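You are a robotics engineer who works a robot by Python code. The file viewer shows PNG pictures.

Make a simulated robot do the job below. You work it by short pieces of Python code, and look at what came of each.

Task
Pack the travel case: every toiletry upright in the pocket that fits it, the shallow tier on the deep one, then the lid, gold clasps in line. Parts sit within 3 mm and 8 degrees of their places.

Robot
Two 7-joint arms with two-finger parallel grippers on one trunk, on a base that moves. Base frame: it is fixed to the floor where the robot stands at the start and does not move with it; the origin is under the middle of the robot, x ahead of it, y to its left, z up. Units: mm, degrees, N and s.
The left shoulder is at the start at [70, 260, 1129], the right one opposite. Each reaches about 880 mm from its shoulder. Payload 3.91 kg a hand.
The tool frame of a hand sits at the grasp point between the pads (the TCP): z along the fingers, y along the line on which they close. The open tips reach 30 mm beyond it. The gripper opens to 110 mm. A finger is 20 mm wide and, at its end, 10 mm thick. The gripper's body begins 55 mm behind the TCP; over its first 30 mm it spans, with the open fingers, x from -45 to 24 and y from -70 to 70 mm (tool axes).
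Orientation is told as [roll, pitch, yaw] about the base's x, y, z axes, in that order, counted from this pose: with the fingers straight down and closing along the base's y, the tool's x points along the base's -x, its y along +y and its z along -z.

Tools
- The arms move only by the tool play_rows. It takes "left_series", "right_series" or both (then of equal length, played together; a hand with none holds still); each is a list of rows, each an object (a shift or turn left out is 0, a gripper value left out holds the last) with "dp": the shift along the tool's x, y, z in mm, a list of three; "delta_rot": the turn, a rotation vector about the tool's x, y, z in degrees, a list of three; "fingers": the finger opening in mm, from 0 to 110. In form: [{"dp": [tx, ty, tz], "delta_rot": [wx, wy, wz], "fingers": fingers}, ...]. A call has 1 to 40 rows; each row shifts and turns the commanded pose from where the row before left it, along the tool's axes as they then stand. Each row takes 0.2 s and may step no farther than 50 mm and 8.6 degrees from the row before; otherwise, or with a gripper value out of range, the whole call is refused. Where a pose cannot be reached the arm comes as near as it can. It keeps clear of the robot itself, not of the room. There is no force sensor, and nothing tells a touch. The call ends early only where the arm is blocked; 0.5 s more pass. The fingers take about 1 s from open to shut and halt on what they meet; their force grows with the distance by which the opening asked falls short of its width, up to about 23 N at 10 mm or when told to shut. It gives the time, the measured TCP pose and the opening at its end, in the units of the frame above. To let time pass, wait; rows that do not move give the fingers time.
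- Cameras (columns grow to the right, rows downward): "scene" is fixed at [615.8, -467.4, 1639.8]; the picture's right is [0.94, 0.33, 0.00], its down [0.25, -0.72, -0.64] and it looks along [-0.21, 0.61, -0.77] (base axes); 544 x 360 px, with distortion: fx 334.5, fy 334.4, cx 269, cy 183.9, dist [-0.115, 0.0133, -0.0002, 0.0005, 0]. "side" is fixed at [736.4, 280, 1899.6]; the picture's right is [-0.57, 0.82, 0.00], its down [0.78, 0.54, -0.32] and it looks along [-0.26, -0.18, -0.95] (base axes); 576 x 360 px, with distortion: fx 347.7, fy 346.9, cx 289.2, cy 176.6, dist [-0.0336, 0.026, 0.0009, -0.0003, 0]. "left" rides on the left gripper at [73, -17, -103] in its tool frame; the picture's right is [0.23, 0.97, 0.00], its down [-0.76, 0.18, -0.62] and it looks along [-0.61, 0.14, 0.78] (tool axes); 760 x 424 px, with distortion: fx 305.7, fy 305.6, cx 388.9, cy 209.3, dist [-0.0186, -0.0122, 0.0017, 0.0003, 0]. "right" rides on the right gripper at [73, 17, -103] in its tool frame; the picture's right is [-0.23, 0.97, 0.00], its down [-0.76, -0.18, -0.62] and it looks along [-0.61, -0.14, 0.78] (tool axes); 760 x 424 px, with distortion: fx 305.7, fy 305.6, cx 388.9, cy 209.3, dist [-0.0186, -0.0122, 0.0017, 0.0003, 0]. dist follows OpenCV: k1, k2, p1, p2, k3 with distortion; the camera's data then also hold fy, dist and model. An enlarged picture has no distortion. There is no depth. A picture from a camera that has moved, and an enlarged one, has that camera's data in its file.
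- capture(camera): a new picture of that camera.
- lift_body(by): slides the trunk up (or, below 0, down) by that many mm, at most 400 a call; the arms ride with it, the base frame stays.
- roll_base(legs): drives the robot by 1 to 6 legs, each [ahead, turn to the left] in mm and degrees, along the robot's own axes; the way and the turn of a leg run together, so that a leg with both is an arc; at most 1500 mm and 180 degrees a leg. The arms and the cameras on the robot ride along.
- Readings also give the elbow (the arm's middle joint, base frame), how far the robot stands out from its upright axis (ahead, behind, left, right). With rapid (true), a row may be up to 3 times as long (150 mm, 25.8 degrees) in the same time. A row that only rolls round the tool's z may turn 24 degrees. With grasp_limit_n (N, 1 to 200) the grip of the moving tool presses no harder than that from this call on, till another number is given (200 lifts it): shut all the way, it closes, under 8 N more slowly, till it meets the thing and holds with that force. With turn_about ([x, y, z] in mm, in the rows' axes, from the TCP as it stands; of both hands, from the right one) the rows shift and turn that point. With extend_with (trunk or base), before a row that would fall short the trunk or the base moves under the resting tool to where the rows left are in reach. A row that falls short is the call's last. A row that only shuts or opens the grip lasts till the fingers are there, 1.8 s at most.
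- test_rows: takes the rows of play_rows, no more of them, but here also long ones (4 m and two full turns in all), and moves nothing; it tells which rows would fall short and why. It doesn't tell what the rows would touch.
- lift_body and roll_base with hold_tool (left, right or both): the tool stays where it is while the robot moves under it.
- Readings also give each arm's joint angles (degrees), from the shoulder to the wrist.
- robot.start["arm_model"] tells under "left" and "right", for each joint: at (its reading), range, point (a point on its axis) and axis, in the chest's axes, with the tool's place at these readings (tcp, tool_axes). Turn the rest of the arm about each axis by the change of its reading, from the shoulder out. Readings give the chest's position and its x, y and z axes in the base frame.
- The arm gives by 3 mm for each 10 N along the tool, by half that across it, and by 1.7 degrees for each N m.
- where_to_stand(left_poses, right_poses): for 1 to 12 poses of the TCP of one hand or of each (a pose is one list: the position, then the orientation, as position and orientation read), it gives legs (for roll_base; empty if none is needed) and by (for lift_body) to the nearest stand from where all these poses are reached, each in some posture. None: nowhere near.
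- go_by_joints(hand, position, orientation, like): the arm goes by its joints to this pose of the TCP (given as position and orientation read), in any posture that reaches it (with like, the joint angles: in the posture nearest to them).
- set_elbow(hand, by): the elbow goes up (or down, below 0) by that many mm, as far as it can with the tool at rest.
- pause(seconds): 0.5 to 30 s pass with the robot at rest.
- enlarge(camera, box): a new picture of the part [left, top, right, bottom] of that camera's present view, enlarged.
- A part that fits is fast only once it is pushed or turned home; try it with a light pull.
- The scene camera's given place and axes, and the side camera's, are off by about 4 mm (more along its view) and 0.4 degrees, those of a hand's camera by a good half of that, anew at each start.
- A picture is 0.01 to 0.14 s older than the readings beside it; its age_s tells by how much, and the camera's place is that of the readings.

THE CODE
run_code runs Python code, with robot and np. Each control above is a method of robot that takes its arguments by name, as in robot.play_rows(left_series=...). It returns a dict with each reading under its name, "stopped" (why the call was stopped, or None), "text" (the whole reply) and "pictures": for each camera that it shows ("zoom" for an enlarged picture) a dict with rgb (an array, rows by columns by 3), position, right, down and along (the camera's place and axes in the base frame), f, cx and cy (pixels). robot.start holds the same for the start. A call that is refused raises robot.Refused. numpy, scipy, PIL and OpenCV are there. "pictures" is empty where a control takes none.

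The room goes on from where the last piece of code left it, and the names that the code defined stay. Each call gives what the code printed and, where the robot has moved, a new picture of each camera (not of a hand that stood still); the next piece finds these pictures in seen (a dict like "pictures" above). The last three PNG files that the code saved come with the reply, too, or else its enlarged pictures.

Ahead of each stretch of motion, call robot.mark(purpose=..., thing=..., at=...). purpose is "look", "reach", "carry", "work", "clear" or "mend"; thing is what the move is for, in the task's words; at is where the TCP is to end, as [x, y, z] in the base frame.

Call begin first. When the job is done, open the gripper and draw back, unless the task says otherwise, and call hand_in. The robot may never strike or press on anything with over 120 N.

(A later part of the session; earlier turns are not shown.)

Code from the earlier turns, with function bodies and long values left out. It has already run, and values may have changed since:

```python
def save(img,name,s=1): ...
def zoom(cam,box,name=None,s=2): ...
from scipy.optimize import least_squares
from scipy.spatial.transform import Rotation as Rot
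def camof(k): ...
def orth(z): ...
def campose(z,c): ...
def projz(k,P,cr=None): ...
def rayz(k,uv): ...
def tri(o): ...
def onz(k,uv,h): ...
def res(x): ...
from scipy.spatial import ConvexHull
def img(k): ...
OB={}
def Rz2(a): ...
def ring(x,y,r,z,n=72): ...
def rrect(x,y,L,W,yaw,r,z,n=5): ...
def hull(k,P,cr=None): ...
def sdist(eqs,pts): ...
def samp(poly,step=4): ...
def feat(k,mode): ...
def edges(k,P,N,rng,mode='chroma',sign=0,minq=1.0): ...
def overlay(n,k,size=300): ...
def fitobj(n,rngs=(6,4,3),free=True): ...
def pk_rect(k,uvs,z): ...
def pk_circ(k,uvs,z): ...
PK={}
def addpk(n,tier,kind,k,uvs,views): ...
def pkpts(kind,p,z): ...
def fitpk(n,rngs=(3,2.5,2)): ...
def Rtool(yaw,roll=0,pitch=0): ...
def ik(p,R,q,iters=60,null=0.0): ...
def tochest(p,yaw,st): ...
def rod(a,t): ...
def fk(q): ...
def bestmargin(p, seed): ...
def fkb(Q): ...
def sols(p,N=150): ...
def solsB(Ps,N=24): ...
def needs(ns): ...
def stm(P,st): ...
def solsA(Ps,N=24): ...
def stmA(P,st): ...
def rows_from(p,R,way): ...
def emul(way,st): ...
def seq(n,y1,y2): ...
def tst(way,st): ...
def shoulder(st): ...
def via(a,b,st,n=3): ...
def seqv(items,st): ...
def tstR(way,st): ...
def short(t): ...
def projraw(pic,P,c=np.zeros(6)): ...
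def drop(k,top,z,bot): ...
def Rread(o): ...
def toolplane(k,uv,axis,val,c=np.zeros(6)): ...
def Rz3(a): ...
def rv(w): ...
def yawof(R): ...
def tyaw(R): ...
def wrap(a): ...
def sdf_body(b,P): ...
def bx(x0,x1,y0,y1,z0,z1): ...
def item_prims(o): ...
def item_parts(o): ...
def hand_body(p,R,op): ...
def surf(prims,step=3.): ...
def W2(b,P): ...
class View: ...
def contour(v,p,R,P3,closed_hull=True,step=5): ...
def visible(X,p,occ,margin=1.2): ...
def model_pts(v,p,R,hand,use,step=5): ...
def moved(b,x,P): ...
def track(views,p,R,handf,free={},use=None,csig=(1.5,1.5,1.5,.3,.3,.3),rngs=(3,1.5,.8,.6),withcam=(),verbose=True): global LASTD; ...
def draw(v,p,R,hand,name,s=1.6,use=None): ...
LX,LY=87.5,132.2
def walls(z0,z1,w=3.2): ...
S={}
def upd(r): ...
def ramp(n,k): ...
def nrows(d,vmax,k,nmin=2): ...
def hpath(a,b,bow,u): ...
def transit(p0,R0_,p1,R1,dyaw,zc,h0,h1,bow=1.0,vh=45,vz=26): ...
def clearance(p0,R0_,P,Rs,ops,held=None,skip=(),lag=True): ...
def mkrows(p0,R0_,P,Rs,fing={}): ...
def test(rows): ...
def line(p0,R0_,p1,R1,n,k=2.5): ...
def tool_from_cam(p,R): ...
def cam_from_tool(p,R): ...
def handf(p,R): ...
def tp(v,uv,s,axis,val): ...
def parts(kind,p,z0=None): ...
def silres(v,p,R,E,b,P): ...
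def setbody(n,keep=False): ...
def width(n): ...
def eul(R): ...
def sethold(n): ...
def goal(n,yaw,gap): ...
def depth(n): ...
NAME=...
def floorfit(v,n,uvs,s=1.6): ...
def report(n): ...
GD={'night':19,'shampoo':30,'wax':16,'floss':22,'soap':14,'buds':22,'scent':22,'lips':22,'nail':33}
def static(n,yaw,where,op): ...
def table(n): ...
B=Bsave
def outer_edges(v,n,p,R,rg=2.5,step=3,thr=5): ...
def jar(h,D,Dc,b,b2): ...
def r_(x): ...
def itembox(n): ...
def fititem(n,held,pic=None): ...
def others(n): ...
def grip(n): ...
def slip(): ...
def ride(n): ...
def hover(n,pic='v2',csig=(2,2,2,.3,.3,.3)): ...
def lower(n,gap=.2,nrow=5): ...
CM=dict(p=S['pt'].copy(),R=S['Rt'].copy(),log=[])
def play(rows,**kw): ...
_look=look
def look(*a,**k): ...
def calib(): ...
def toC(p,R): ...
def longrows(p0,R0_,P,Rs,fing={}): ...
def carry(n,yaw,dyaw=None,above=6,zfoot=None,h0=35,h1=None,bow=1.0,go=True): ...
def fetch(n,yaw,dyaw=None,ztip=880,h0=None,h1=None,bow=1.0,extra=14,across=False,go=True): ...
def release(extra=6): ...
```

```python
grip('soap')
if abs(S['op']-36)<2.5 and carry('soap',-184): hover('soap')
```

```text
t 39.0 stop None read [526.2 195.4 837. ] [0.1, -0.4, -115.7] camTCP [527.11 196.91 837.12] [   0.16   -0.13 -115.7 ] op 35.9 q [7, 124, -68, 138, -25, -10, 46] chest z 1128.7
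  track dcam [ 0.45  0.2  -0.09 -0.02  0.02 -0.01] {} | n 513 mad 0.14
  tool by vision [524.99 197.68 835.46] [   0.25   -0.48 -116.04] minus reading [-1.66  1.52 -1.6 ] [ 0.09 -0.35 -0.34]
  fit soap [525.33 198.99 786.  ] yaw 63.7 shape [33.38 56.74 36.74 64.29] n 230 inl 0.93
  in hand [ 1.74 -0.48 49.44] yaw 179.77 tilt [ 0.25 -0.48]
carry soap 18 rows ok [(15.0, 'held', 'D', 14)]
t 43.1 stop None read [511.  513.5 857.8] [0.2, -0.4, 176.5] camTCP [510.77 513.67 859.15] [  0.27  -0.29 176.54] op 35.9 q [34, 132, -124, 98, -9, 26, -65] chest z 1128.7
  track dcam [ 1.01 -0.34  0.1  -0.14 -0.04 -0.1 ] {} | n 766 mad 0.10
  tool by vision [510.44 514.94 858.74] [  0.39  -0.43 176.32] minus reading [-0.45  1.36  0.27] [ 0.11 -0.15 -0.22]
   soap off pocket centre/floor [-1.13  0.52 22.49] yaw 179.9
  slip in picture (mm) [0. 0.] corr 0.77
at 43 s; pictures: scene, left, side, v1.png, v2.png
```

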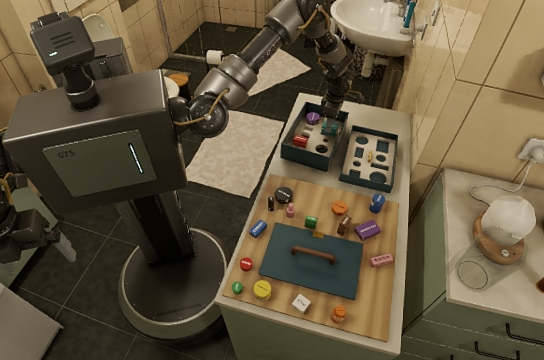

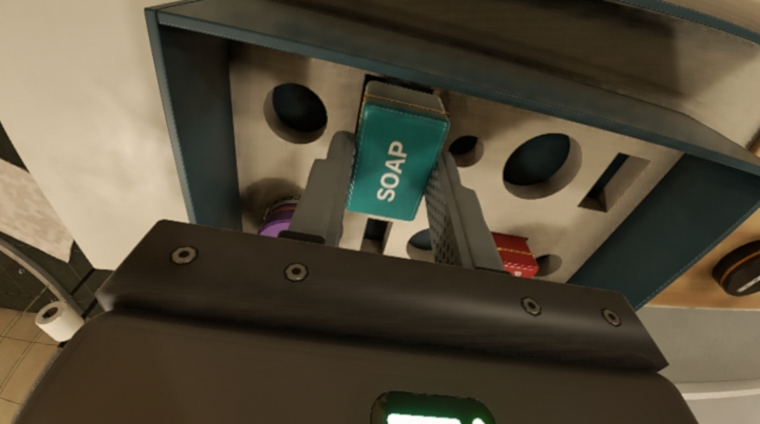

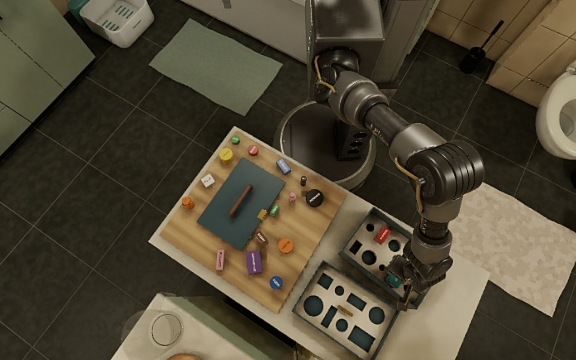

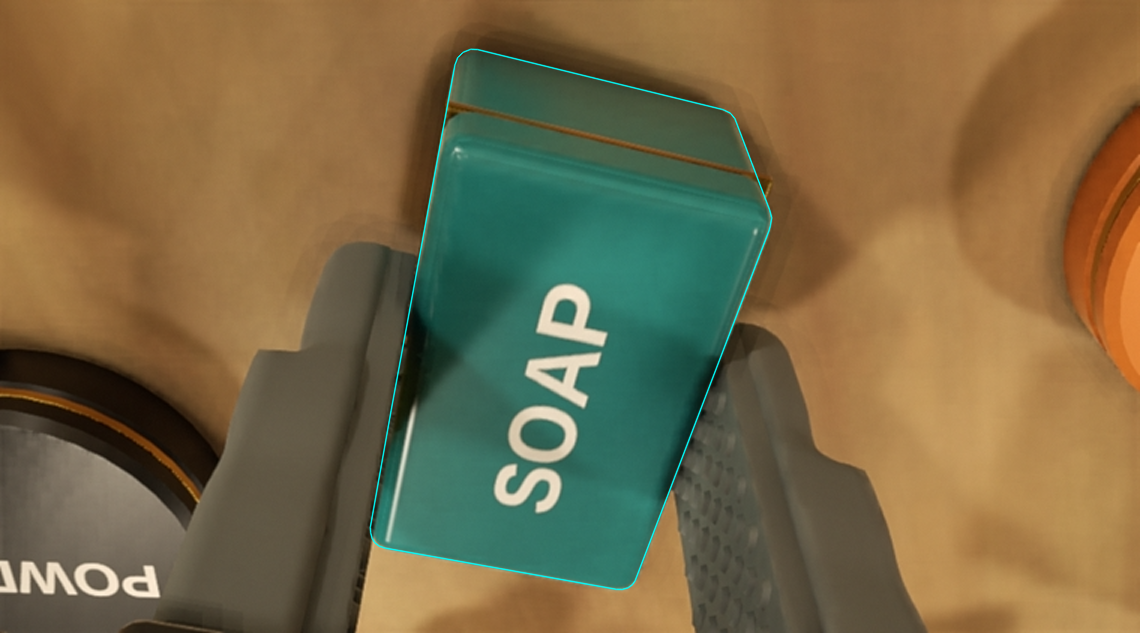

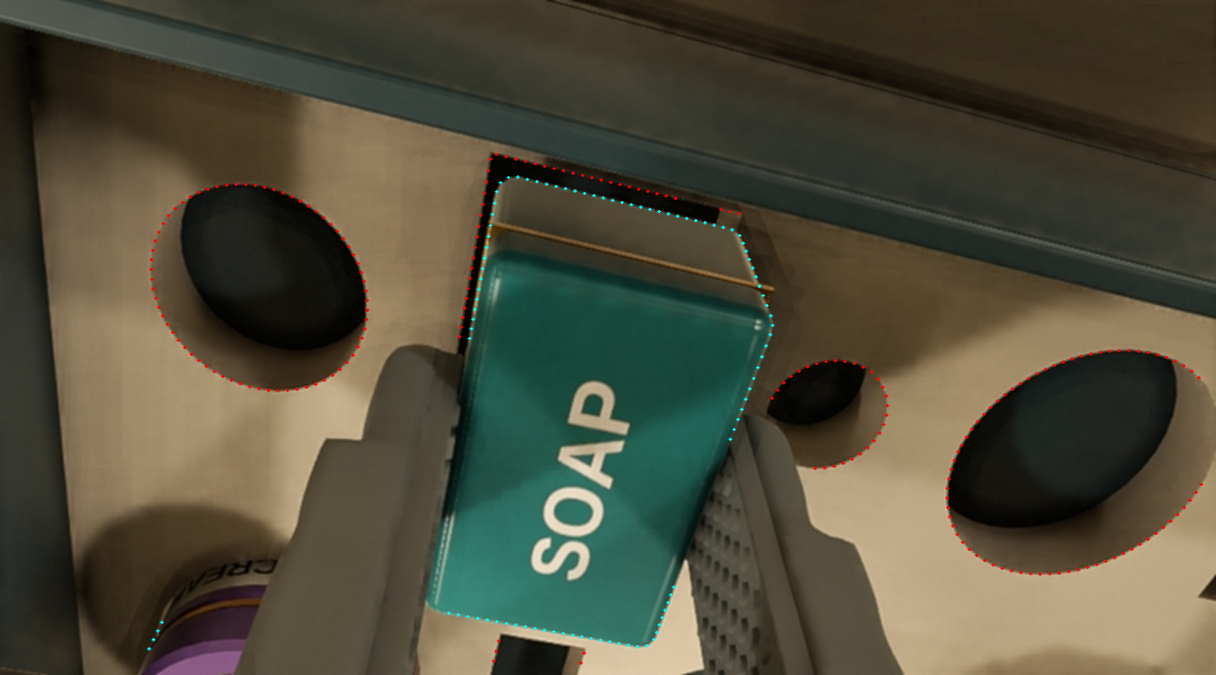

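```python
def seated(n):
    t=B[PK[n]['tier']]; l=(B[n]['t']-t['t'])@t['R']-np.r_[PK[n]['loc'][:2],t['floor']]; return np.linalg.norm(l[:2])<1.8 and l[2]<2.0
sl=lower('soap')
if sl<.6 and seated('soap'):
    release(); fetch('floss',-178)
```

```text
correction [ -1.06   0.47 -22.29] [0.14 0.04 0.1 ]
t 44.8 stop None read [511.  514.3 838.1] [-0.1, -0.4, 176.5] camTCP [509.85 512.61 836.98] [ -0.1   -0.24 176.4 ] op 35.9 q [37, 130, -126, 98, -8, 23, -65] chest z 1128.7
  track dcam [ 0.1  -0.71  0.7   0.18 -0.03 -0.06] {} | n 551 mad 0.09
  tool by vision [509.52 515.1  837.08] [  0.07  -0.47 176.37] minus reading [-0.9   1.64 -0.47] [ 0.16 -0.22 -0.04]
   soap off pocket centre/floor [-0.17  0.15  0.82] yaw 179.9
  slip in picture (mm) [0. 0.] corr 0.81
t 45.7 stop None read [511.1 513.2 837. ] [0.1, -0.8, 176.5] camTCP [510.17 512.83 835.9 ] [  0.13  -0.74 176.57] op 42.1 q [37, 130, -126, 97, -9, 24, -65] chest z 1128.7
  slip in picture (mm) [0.  0.9] corr 0.80
fetch floss 23 rows ok [(2.1, 'hand', 'soap', 0), (6.8, 'hand', 'floss', 21), (9.4, 'hand', 'L', 25)]
t 50.6 stop None read [554.2  95.  838.3] [-0.2, 0.0, -178.2] camTCP [553.33  94.6  838.43] [  -0.24    0.16 -178.23] op 29.1 q [-17, 122, -30, 137, -34, -8, 5] chest z 1128.6
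  track dcam [ 1.01 -0.24 -0.78  0.07 -0.02 -0.06] {} | n 266 mad 0.11
  tool by vision [550.7   96.22 836.07] [  -0.07    0.02 -178.24] minus reading [-3.07  1.43 -2.29] [ 0.18 -0.13 -0.01]
  fit floss [550.32  96.68 786.  ] yaw 1.7 shape [42.98 33.64 15.64  1.82] n 285 inl 0.85
  item in tool [-0.39 -0.41 50.07] want z 50.9
at 51 s; pictures: scene, left, side, v3.png, v0.png
```

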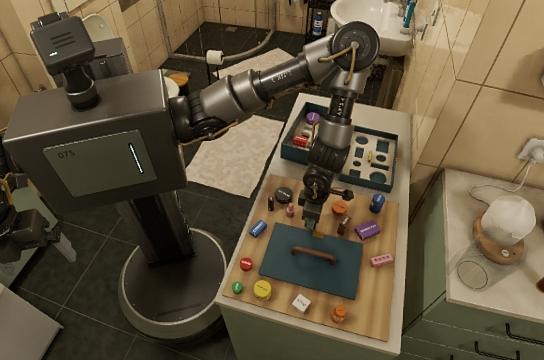

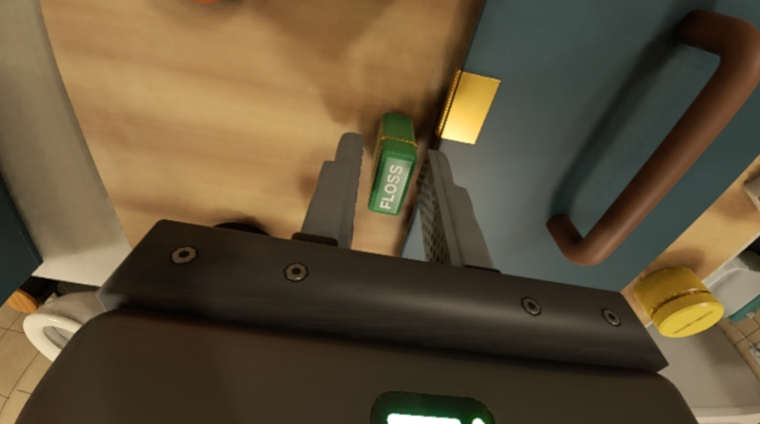

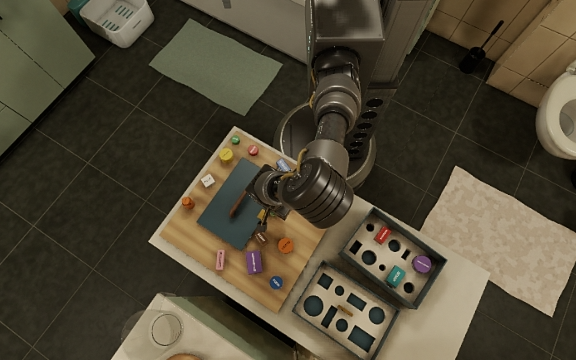

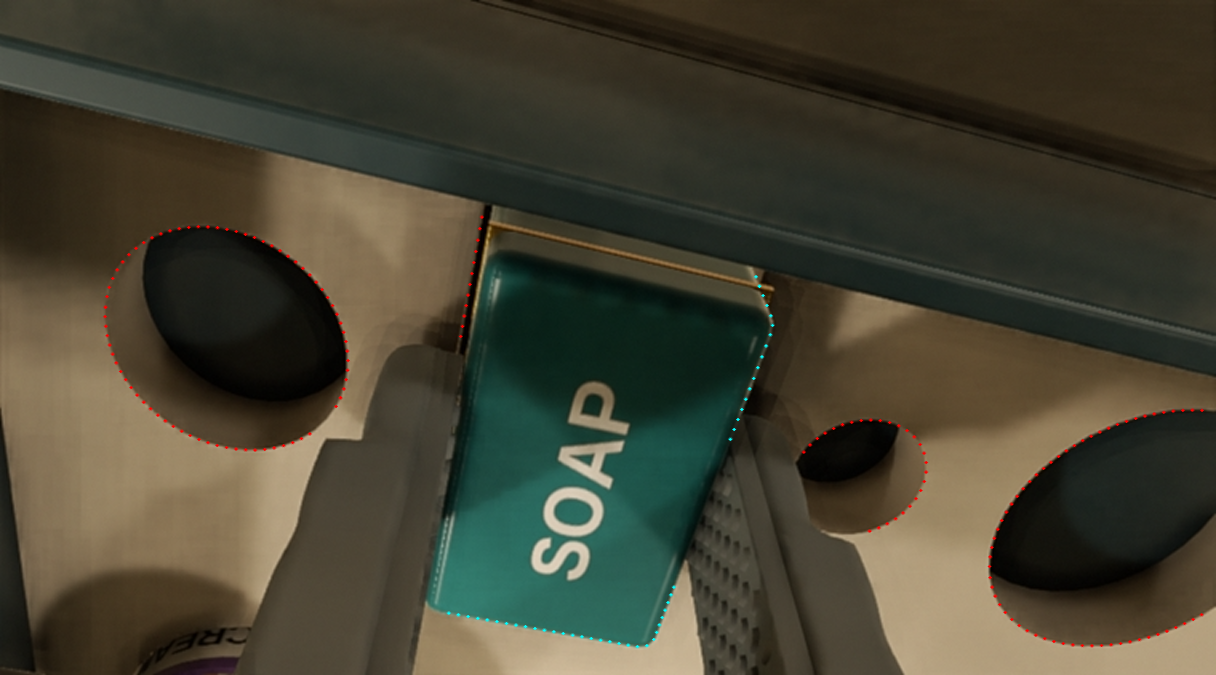

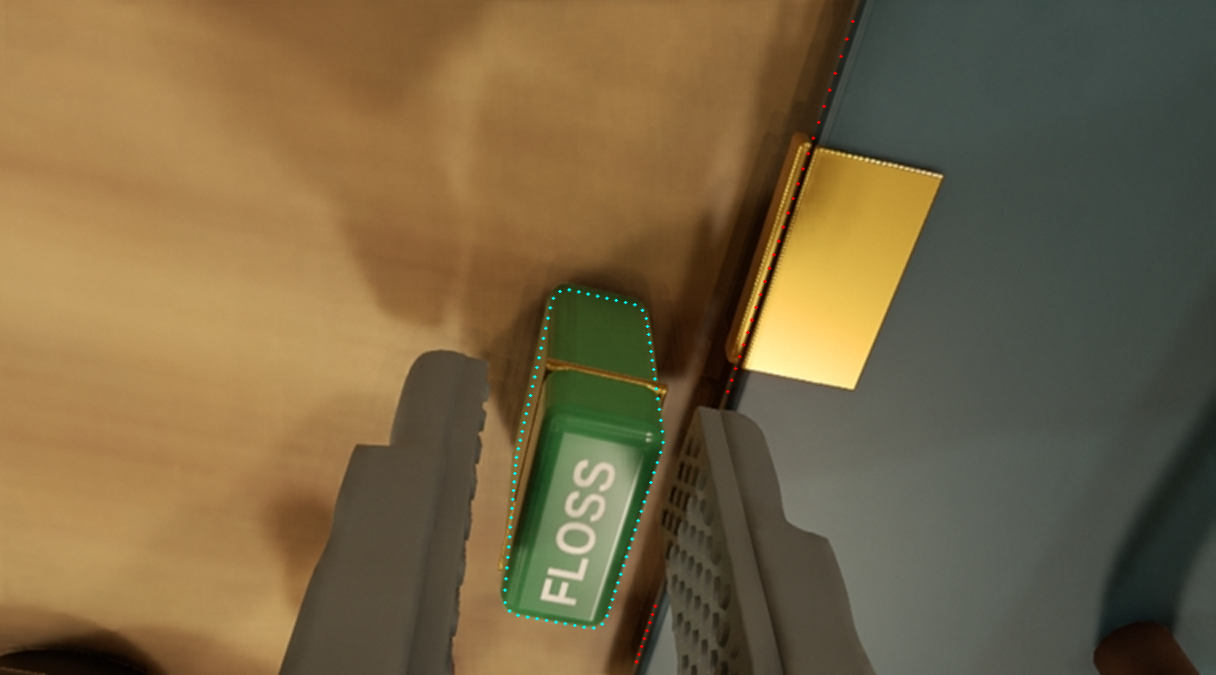

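```python
B['D']['floor']=7.4
grip('floss')
if abs(S['op']-15.5)<2.5 and carry('floss',-184): hover('floss')
```

```text
t 51.4 stop None read [554.3  95.1 838.1] [-0.2, 0.0, -178.2] camTCP [553.52  94.69 838.24] [  -0.24    0.15 -178.23] op 14.8 q [-17, 122, -30, 137, -34, -8, 5] chest z 1128.6
  track dcam [-0.08  0.06 -0.25  0.01 -0.01 -0.  ] {} | n 254 mad 0.09
  tool by vision [550.63  96.3  835.82] [  -0.07    0.03 -178.24] minus reading [-3.28  1.41 -2.35] [ 0.16 -0.12 -0.01]
  fit floss [550.23  96.73 786.  ] yaw 1.7 shape [42.93 33.68 15.68  1.82] n 129 inl 0.78
  in hand [-0.41 -0.37 49.82] yaw 179.93 tilt [-0.07  0.03]
carry floss 21 rows ok [(7.7, 'hand', 'night', 22), (9.7, 'hand', 'L', 0), (14.8, 'held', 'L', 1), (16.9, 'held', 'night', 20)]
t 56.0 stop None read [431.1 510.4 858.8] [-0.1, -0.2, 176.6] camTCP [431.08 509.94 857.55] [ -0.13  -0.14 176.65] op 14.8 q [36, 138, -133, 108, -4, 19, -71] chest z 1128.0
  track dcam [ 0.55  0.87 -1.6  -0.3   0.5   0.03] {} | n 925 mad 0.13
  tool by vision [430.57 512.59 858.14] [  0.26  -0.45 176.3 ] minus reading [-0.52  2.42 -0.03] [ 0.39 -0.31 -0.35]
   floss off pocket centre/floor [ 0.78  0.03 20.93] yaw -180.0
  slip in picture (mm) [0. 0.] corr 0.77
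at 56 s; pictures: scene, left, side, v1.png, v2.png
```

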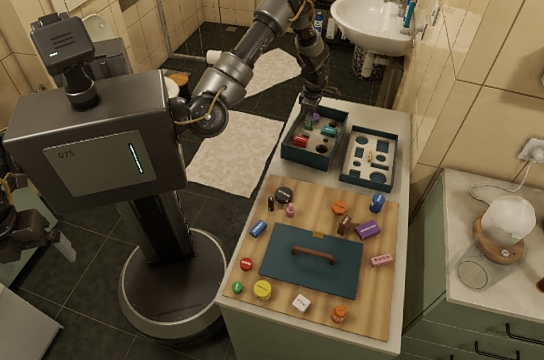

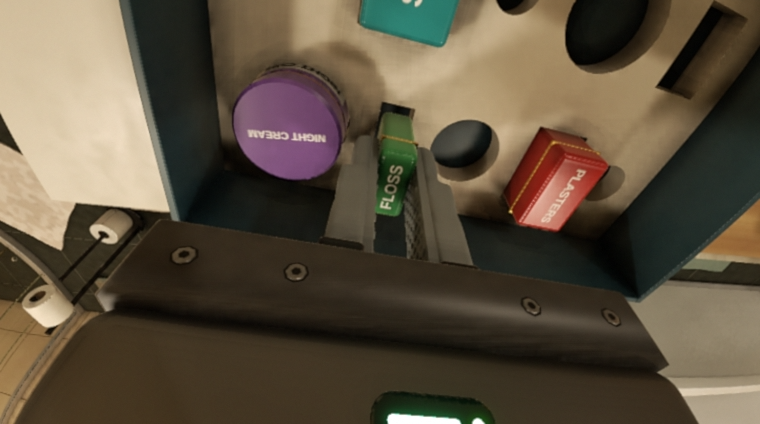

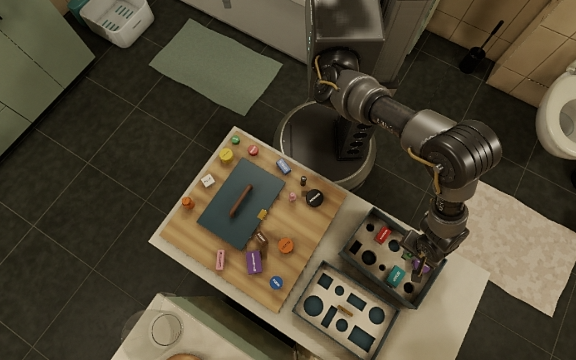

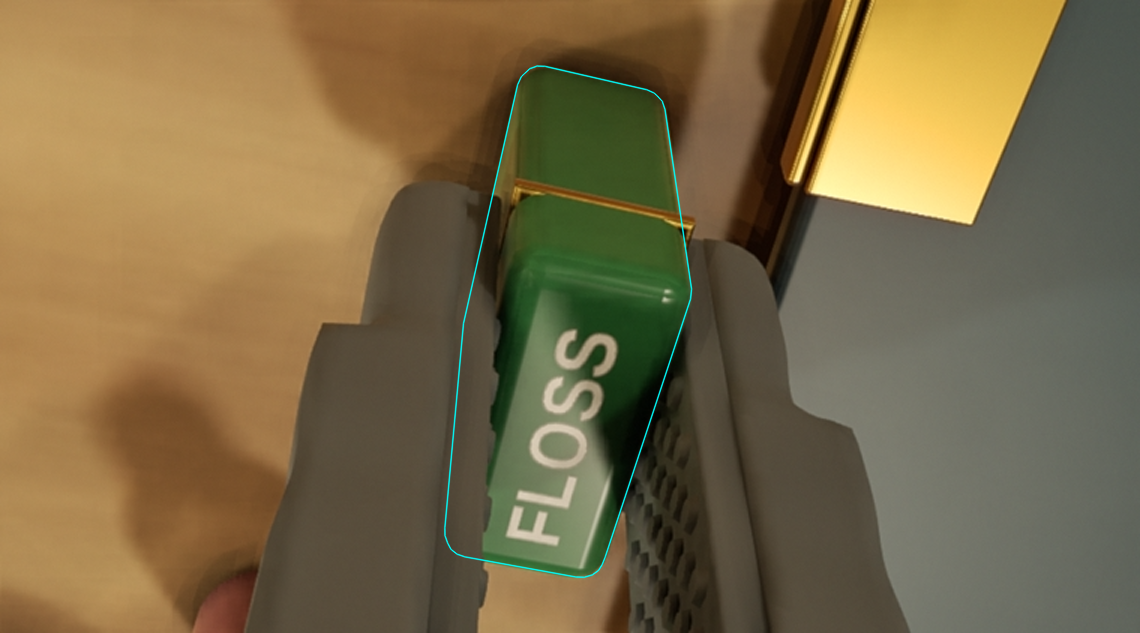

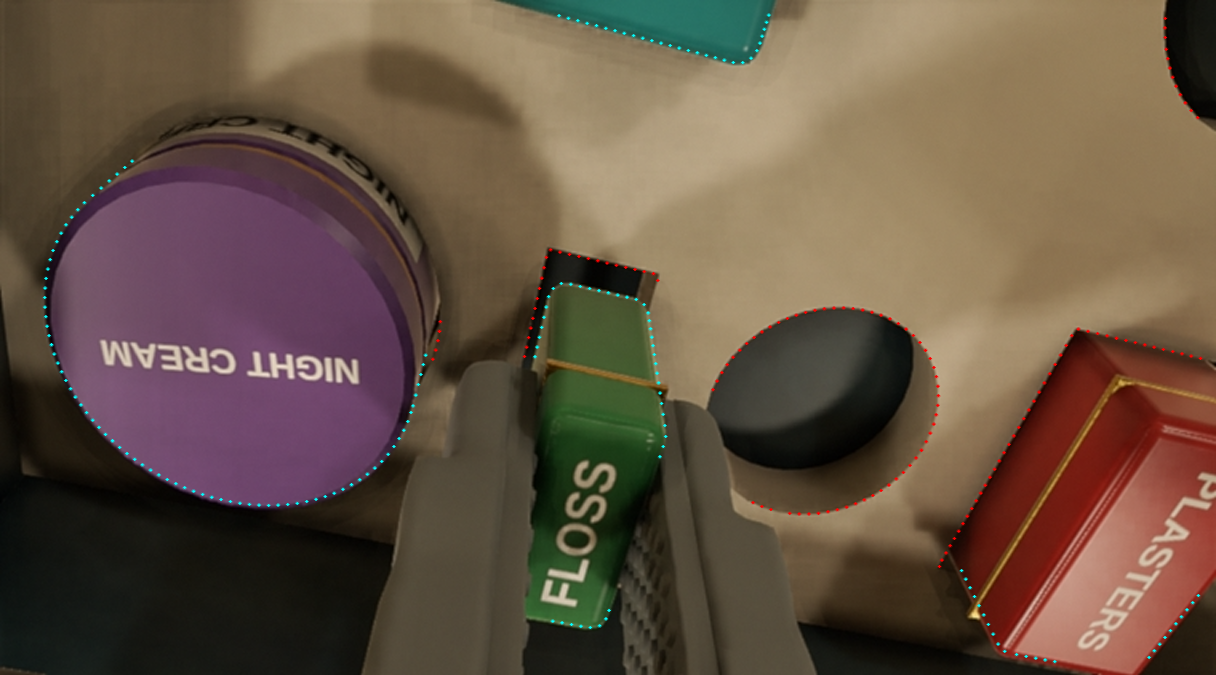

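```python
def hover(n,pic='v2',csig=(2,2,2,.3,.3,.3)):
    tier=PK[n]['tier']; ins=[m for m in OB if B[m].get('in')==tier and m!=n]; use=['D','S',n]+ins
    look(free={m:np.array([.5,.5,.3,.05,.05,.4]) for m in ins},withcam=[n],guess=S['goal'],rngs=(4,2.5,1.5,.8,.6),csig=csig,pic=pic,use=use); ride(n); report(n); return slip()
import inspect
_track=track
def track(*a,**k):
    p,R=_track(*a,verbose=False,**k); D,st=LASTD
    print('  track n',sum(map(len,st.values())),'mad %.2f'%np.median(np.abs(np.concatenate(list(st.values())))),end=''); return p,R
sl=lower('floss')
if sl<.6 and seated('floss'):
    release(); fetch('wax',-184)
```

```text
correction [  0.34  -0.29 -20.73] [ 0.3  -0.5  -0.03]
t 57.5 stop None read [431.6 511.  838.6] [-0.4, 0.2, 176.6] camTCP [431.28 509.7  838.04] [ -0.44   0.34 176.62] op 14.8 q [39, 136, -135, 107, -4, 17, -71] chest z 1128.0
  track n 860 mad 0.07  tool by vision [431.22 512.44 837.73] [ -0.11   0.14 176.34] minus reading [-0.22  2.09 -0.59] [ 0.33 -0.2  -0.27]
   floss off pocket centre/floor [-0.39 -0.18  0.51] yaw -179.9
  slip in picture (mm) [0. 0.] corr 0.78
t 58.1 stop None read [431.6 511.1 838.3] [-0.4, 0.2, 176.6] camTCP [431.28 509.79 837.76] [ -0.39   0.34 176.63] op 20.9 q [39, 136, -135, 107, -4, 17, -71] chest z 1127.9
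  slip in picture (mm) [0. 0.] corr 0.80
fetch wax 29 rows ok [(2.2, 'hand', 'floss', 0), (3.9, 'hand', 'night', 2), (6.9, 'hand', 'wax', 27), (9.4, 'hand', 'L', 31)]
t 64.2 stop None read [ 488.9 -152.6  837.3] [-0.1, 0.0, 176.1] camTCP [ 489.08 -152.09  837.  ] [ -0.18  -0.04 176.19] op 59.0 q [-61, 143, 37, 128, -49, -1, 40] chest z 1128.2
  track n 104 mad 0.11  tool by vision [ 487.11 -151.37  836.39] [ -0.09  -0.03 176.04] minus reading [-1.88  0.97 -0.76] [ 0.09  0.01 -0.15]
  fit wax [ 487.04 -150.54  786.  ] yaw -0.0 shape [36.43 44.65] n 345 inl 0.83
  item in tool [-0.09 -0.75 50.39] want z 49.4
at 64 s; pictures: scene, left, side, v3.png, v0.png
```

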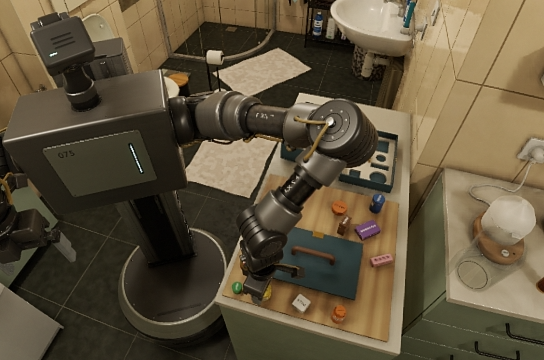

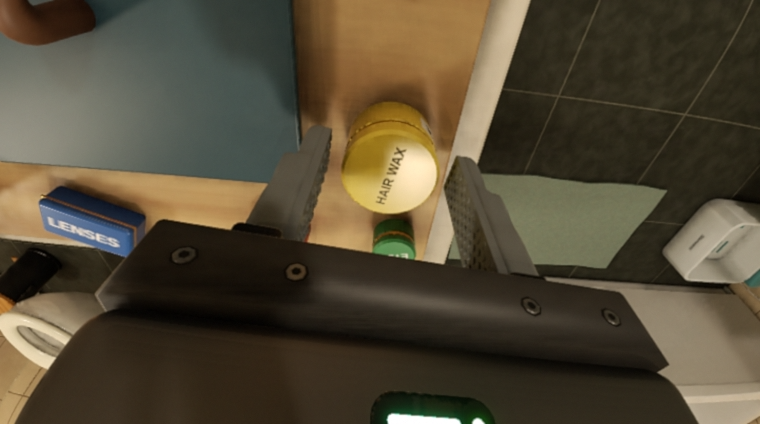

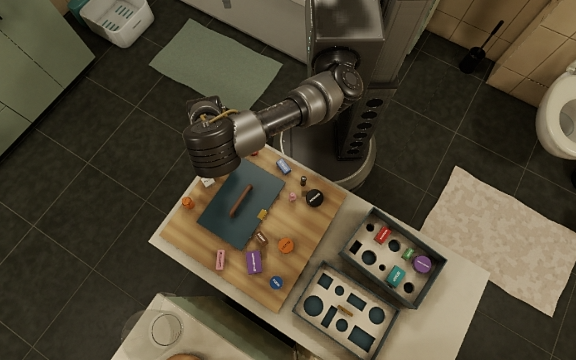

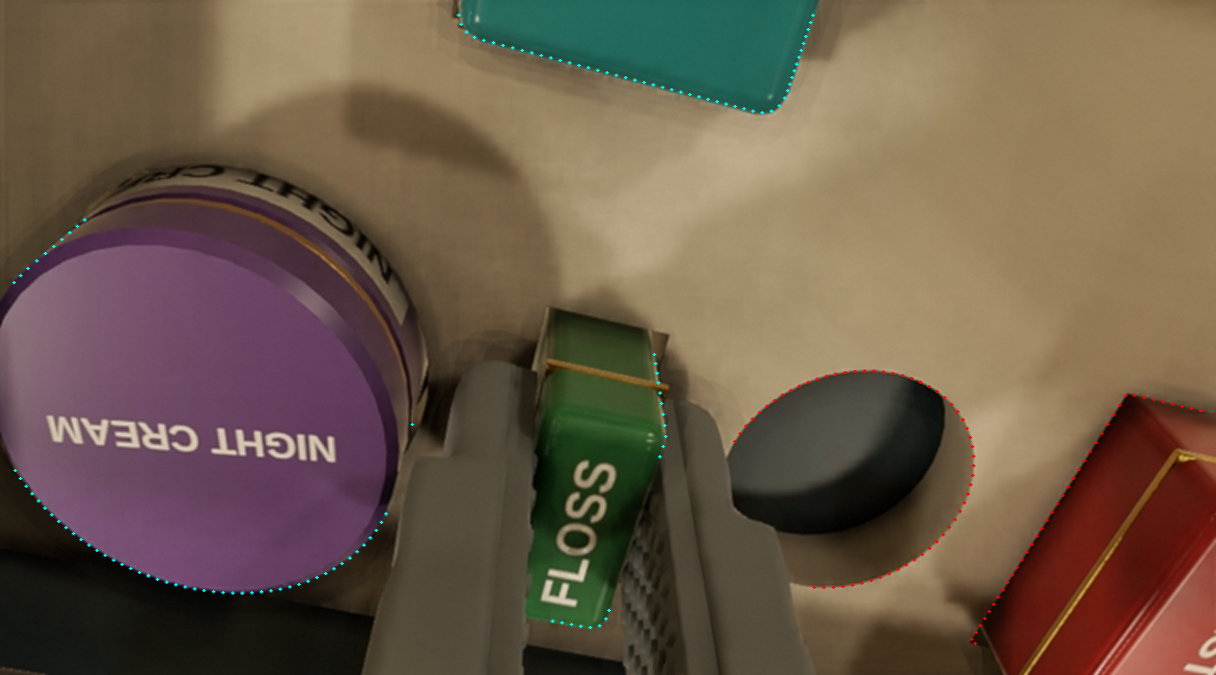

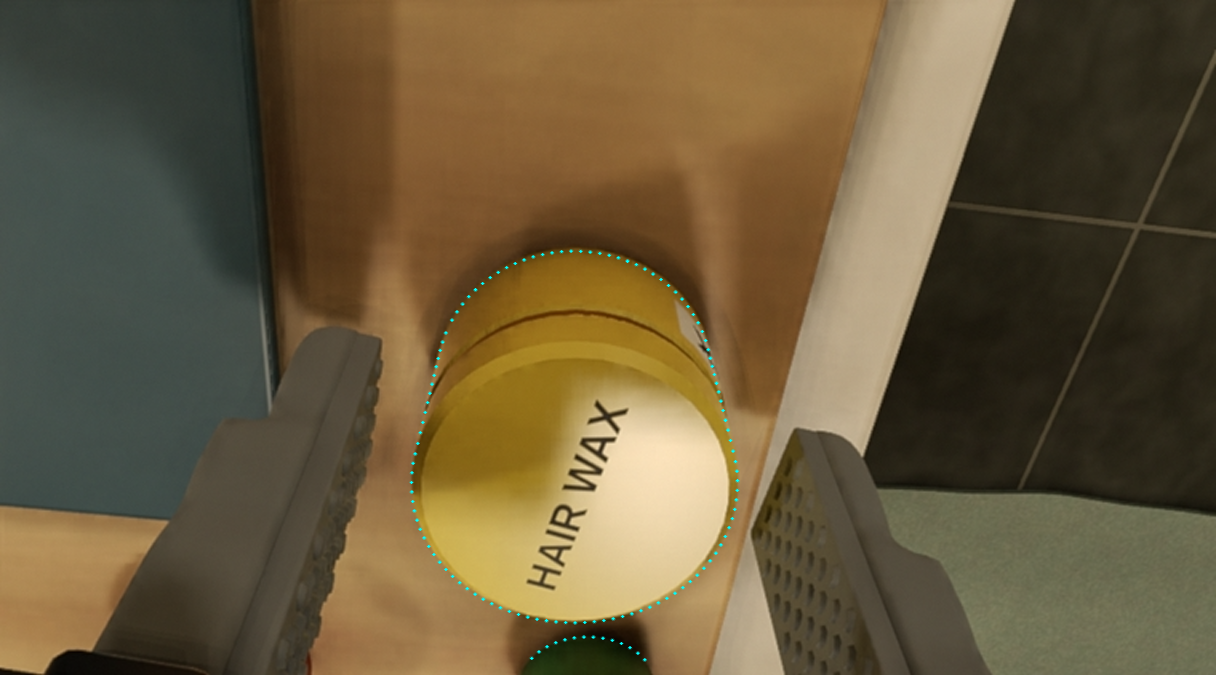

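```python
def dense(P,step=4):
    Q=np.vstack([P,P[:1]]); return np.vstack([np.linspace(a,b,max(2,int(np.linalg.norm(b-a)/step)+1),endpoint=False) for a,b in zip(Q[:-1],Q[1:])])
B['L']['rims']['top']=(np.vstack([dense(rrect(0,0,2*LX,2*LY,0,.5,11,2)),dense(rrect(0,0,2*LX,2*LY,0,.5,7,2))]),'chroma',0)
_contour=contour
def contour(v,p,R,P3,closed_hull=True,step=5):
    d=((P3-p)@R)[:,2]
    if d.min()<25:
        if (d>25).sum()<20: return None
        P3=P3[d>25]
    q=v.proj(P3,p,R); H,Wd=v.rgb.shape[:2]
    if q[:,0].max()<0 or q[:,0].min()>Wd or q[:,1].max()<0 or q[:,1].min()>H: return None
    idx=ConvexHull(q).vertices; A=P3[idx]; a=q[idx]; X=[];N=[]
    for i in range(len(idx)):
        j=(i+1)%len(idx); L=np.linalg.norm(A[j]-A[i])
        if L>12:
            u=np.linspace(0,1,int(L/2)+1,endpoint=False); X.append(A[i]+np.outer(u,A[j]-A[i]))
        else: X.append(A[i:i+1])
    A=np.vstack(X); A=np.vstack([A,A[:1]]); a=v.proj(A,p,R); seg=np.diff(a,axis=0); ln=np.linalg.norm(seg,axis=1)
    mid=(a[1:]+a[:-1])/2; ins=(mid[:,0]>-60)&(mid[:,0]<Wd+60)&(mid[:,1]>-60)&(mid[:,1]<H+60)
    dd=np.r_[0,np.cumsum(np.where(ins,ln,1e-6))]; s=np.arange(step/2,dd[-1],step)
    if len(s)<4: return None
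    X=np.stack([np.interp(s,dd,A[:,k]) for k in range(3)],1); j=np.clip(np.searchsorted(dd,s)-1,0,len(seg)-1); T=seg[j]/np.maximum(ln[j],1e-9)[:,None]
    return X,np.c_[T[:,1],-T[:,0]]
look(use=others('wax'),guess=(S['pt'],S['Rt']),csig=(2,2,1.5,.3,.3,.3),pic='v0'); fititem('wax',False)
grip('wax')
if abs(S['op']-44)<2.5 and carry('wax',-184): hover('wax')
```

```text
track n 345 mad 0.08  tool by vision [ 487.14 -152.03  835.65] [ -0.16  -0.23 175.95] minus reading [-1.85  0.31 -1.5 ] [ 0.02 -0.19 -0.24]
  fit wax [ 487.37 -151.08  786.  ] yaw -0.1 shape [36.43 44.33] n 340 inl 0.80
t 65.2 stop None read [ 489.2 -153.   837. ] [-0.1, -0.1, 176.1] camTCP [ 489.34 -152.4   836.83] [ -0.17  -0.06 176.19] op 43.5 q [-61, 143, 37, 128, -49, -1, 40] chest z 1128.1
  track n 390 mad 0.07  tool by vision [ 487.26 -152.68  835.09] [ -0.06  -0.23 175.98] minus reading [-2.01  0.02 -1.82] [ 0.1  -0.16 -0.21]
  fit wax [ 487.05 -152.51  786.  ] yaw 0.0 shape [35.91 44.91] n 252 inl 0.84
  in hand [-0.03 -0.1  49.09] yaw -175.96 tilt [-0.08 -0.22]
carry wax 25 rows ok [(16.6, 'hand', 'L', 0)]
t 70.5 stop None read [506.2 421.  859.2] [-0.1, -0.1, 176.1] camTCP [506.85 420.87 857.52] [ -0.17  -0.05 176.13] op 43.5 q [52, 141, -106, 116, -42, 10, -65] chest z 1128.4
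  track n 652 mad 0.09  tool by vision [504.97 421.08 858.69] [ -0.09  -0.19 175.93] minus reading [-1.55  0.14  0.33] [ 0.08 -0.13 -0.21]
   wax off pocket centre/floor [-0.34  0.05 22.2 ] yaw -176.2
  slip in picture (mm) [0. 0.] corr 0.96
at 71 s; pictures: scene, left, side, v0.png, v1.png, v2.png
```

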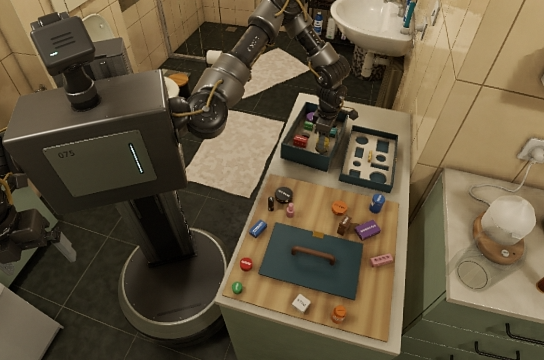

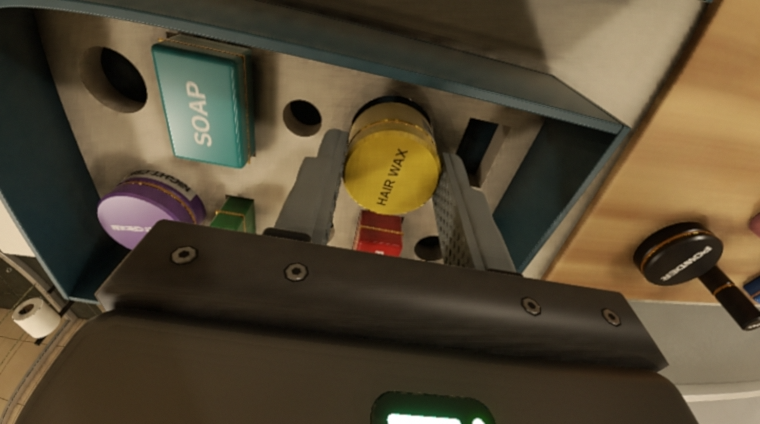

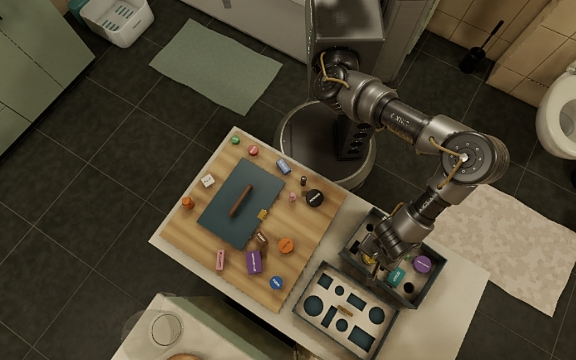

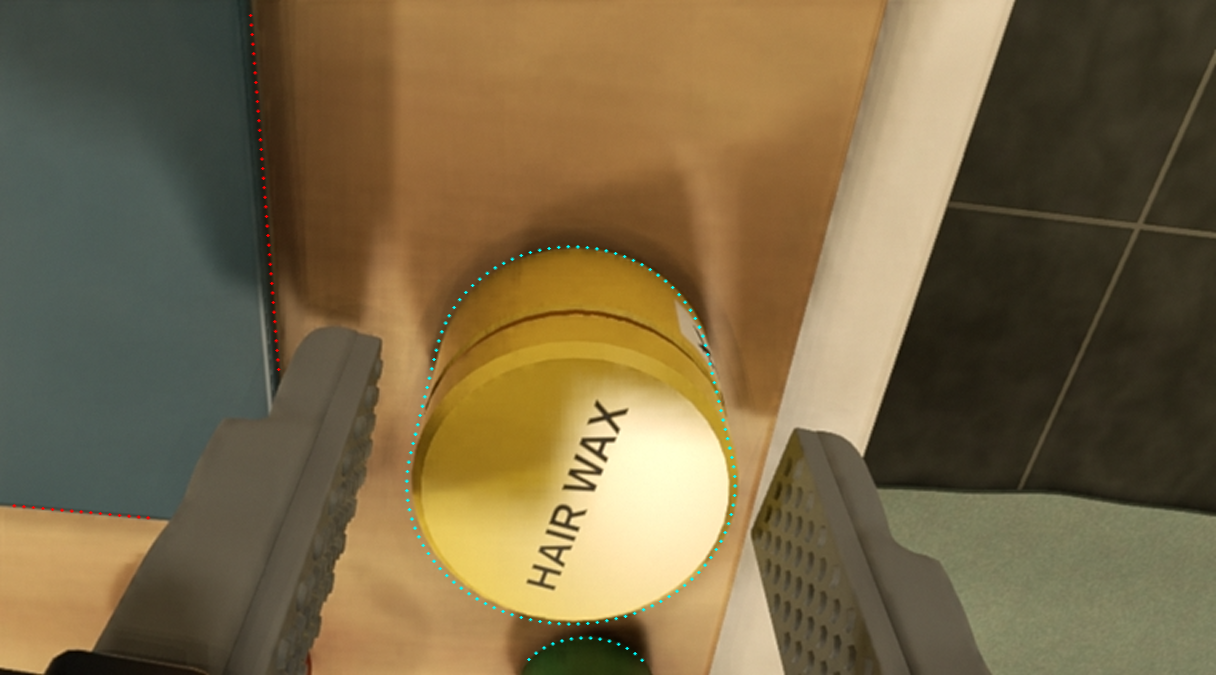

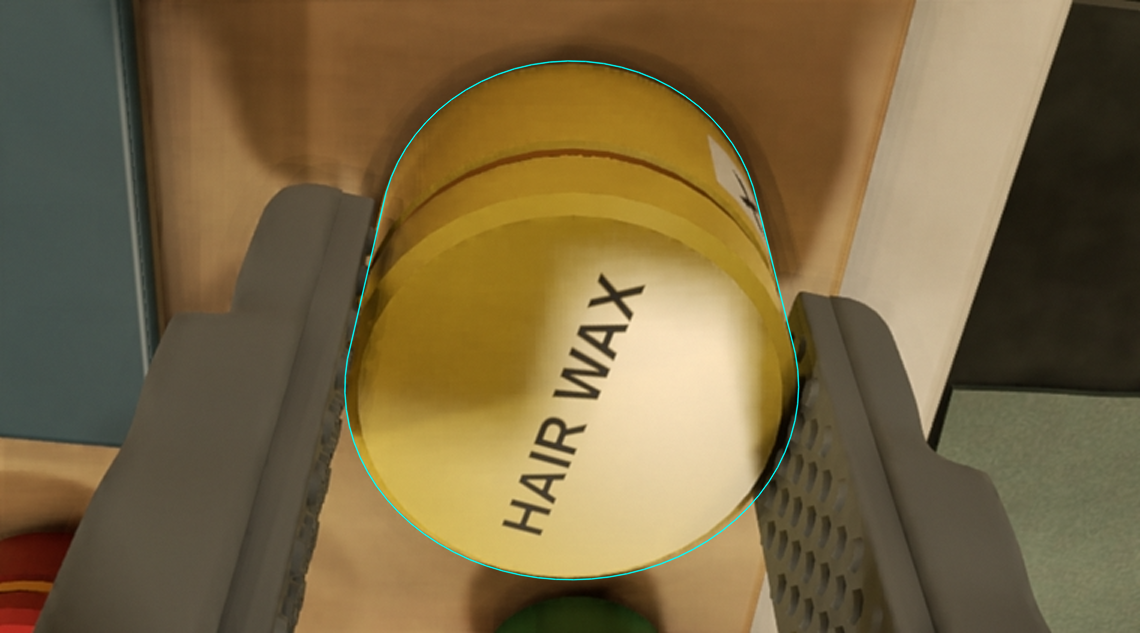

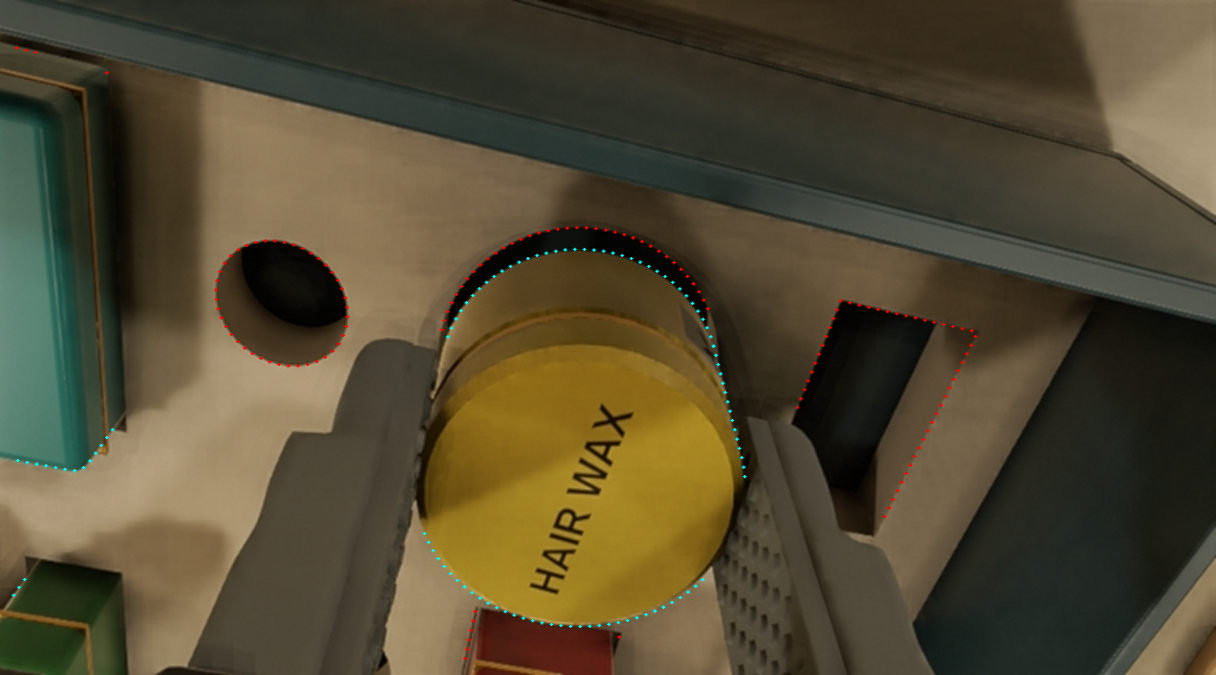

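```python
sl=lower('wax')
if sl<.6 and seated('wax'):
    release(); fetch('shampoo',-135)
```

```text
correction [ -0.3    0.09 -22.  ] [-0.02  0.04  0.  ]
t 71.9 stop None read [504.  421.7 836.2] [-0.1, 0.0, 176.1] camTCP [506.06 421.1  837.47] [ -0.23   0.13 176.1 ] op 43.5 q [55, 139, -109, 115, -41, 8, -65] chest z 1128.5
  track n 502 mad 0.08  tool by vision [504.07 421.45 836.82] [ -0.14  -0.23 175.9 ] minus reading [-0.96  0.05 -0.02] [ 0.09 -0.35 -0.2 ]
   wax off pocket centre/floor [ 0.62 -0.3   0.33] yaw -176.3
  slip in picture (mm) [0. 0.] corr 0.95
t 72.6 stop None read [504.2 421.8 835.9] [-0.1, -0.1, 176.1] camTCP [506.25 421.22 837.07] [ -0.18   0.06 176.09] op 49.7 q [55, 139, -109, 114, -41, 8, -65] chest z 1128.4
  slip in picture (mm) [0.15 0.3 ] corr 0.95
fetch shampoo 27 rows ok [(2.4, 'hand', 'wax', 1), (7.0, 'hand', 'shampoo', 29)]
t 78.5 stop None read [ 690.9 -151.9  845.2] [0.1, 0.0, -135.0] camTCP [ 691.57 -152.07  843.82] [   0.02    0.07 -134.87] op 46.4 q [-61, 135, 29, 92, -50, 19, 52] chest z 1129.0
  track n 246 mad 0.04  tool by vision [ 688.   -151.12  842.36] [   0.24   -0.01 -135.09] minus reading [-3.24  0.87 -2.15] [ 0.22 -0.08 -0.22]
  fit shampoo [ 687.81 -149.18  786.  ] yaw 0.0 shape [55.73 31.98 25.03 40.58] n 304 inl 0.87
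  item in tool [ 1.25 -1.74 56.35] want z 56.1
at 79 s; pictures: scene, left, side, v3.png, v0.png
```

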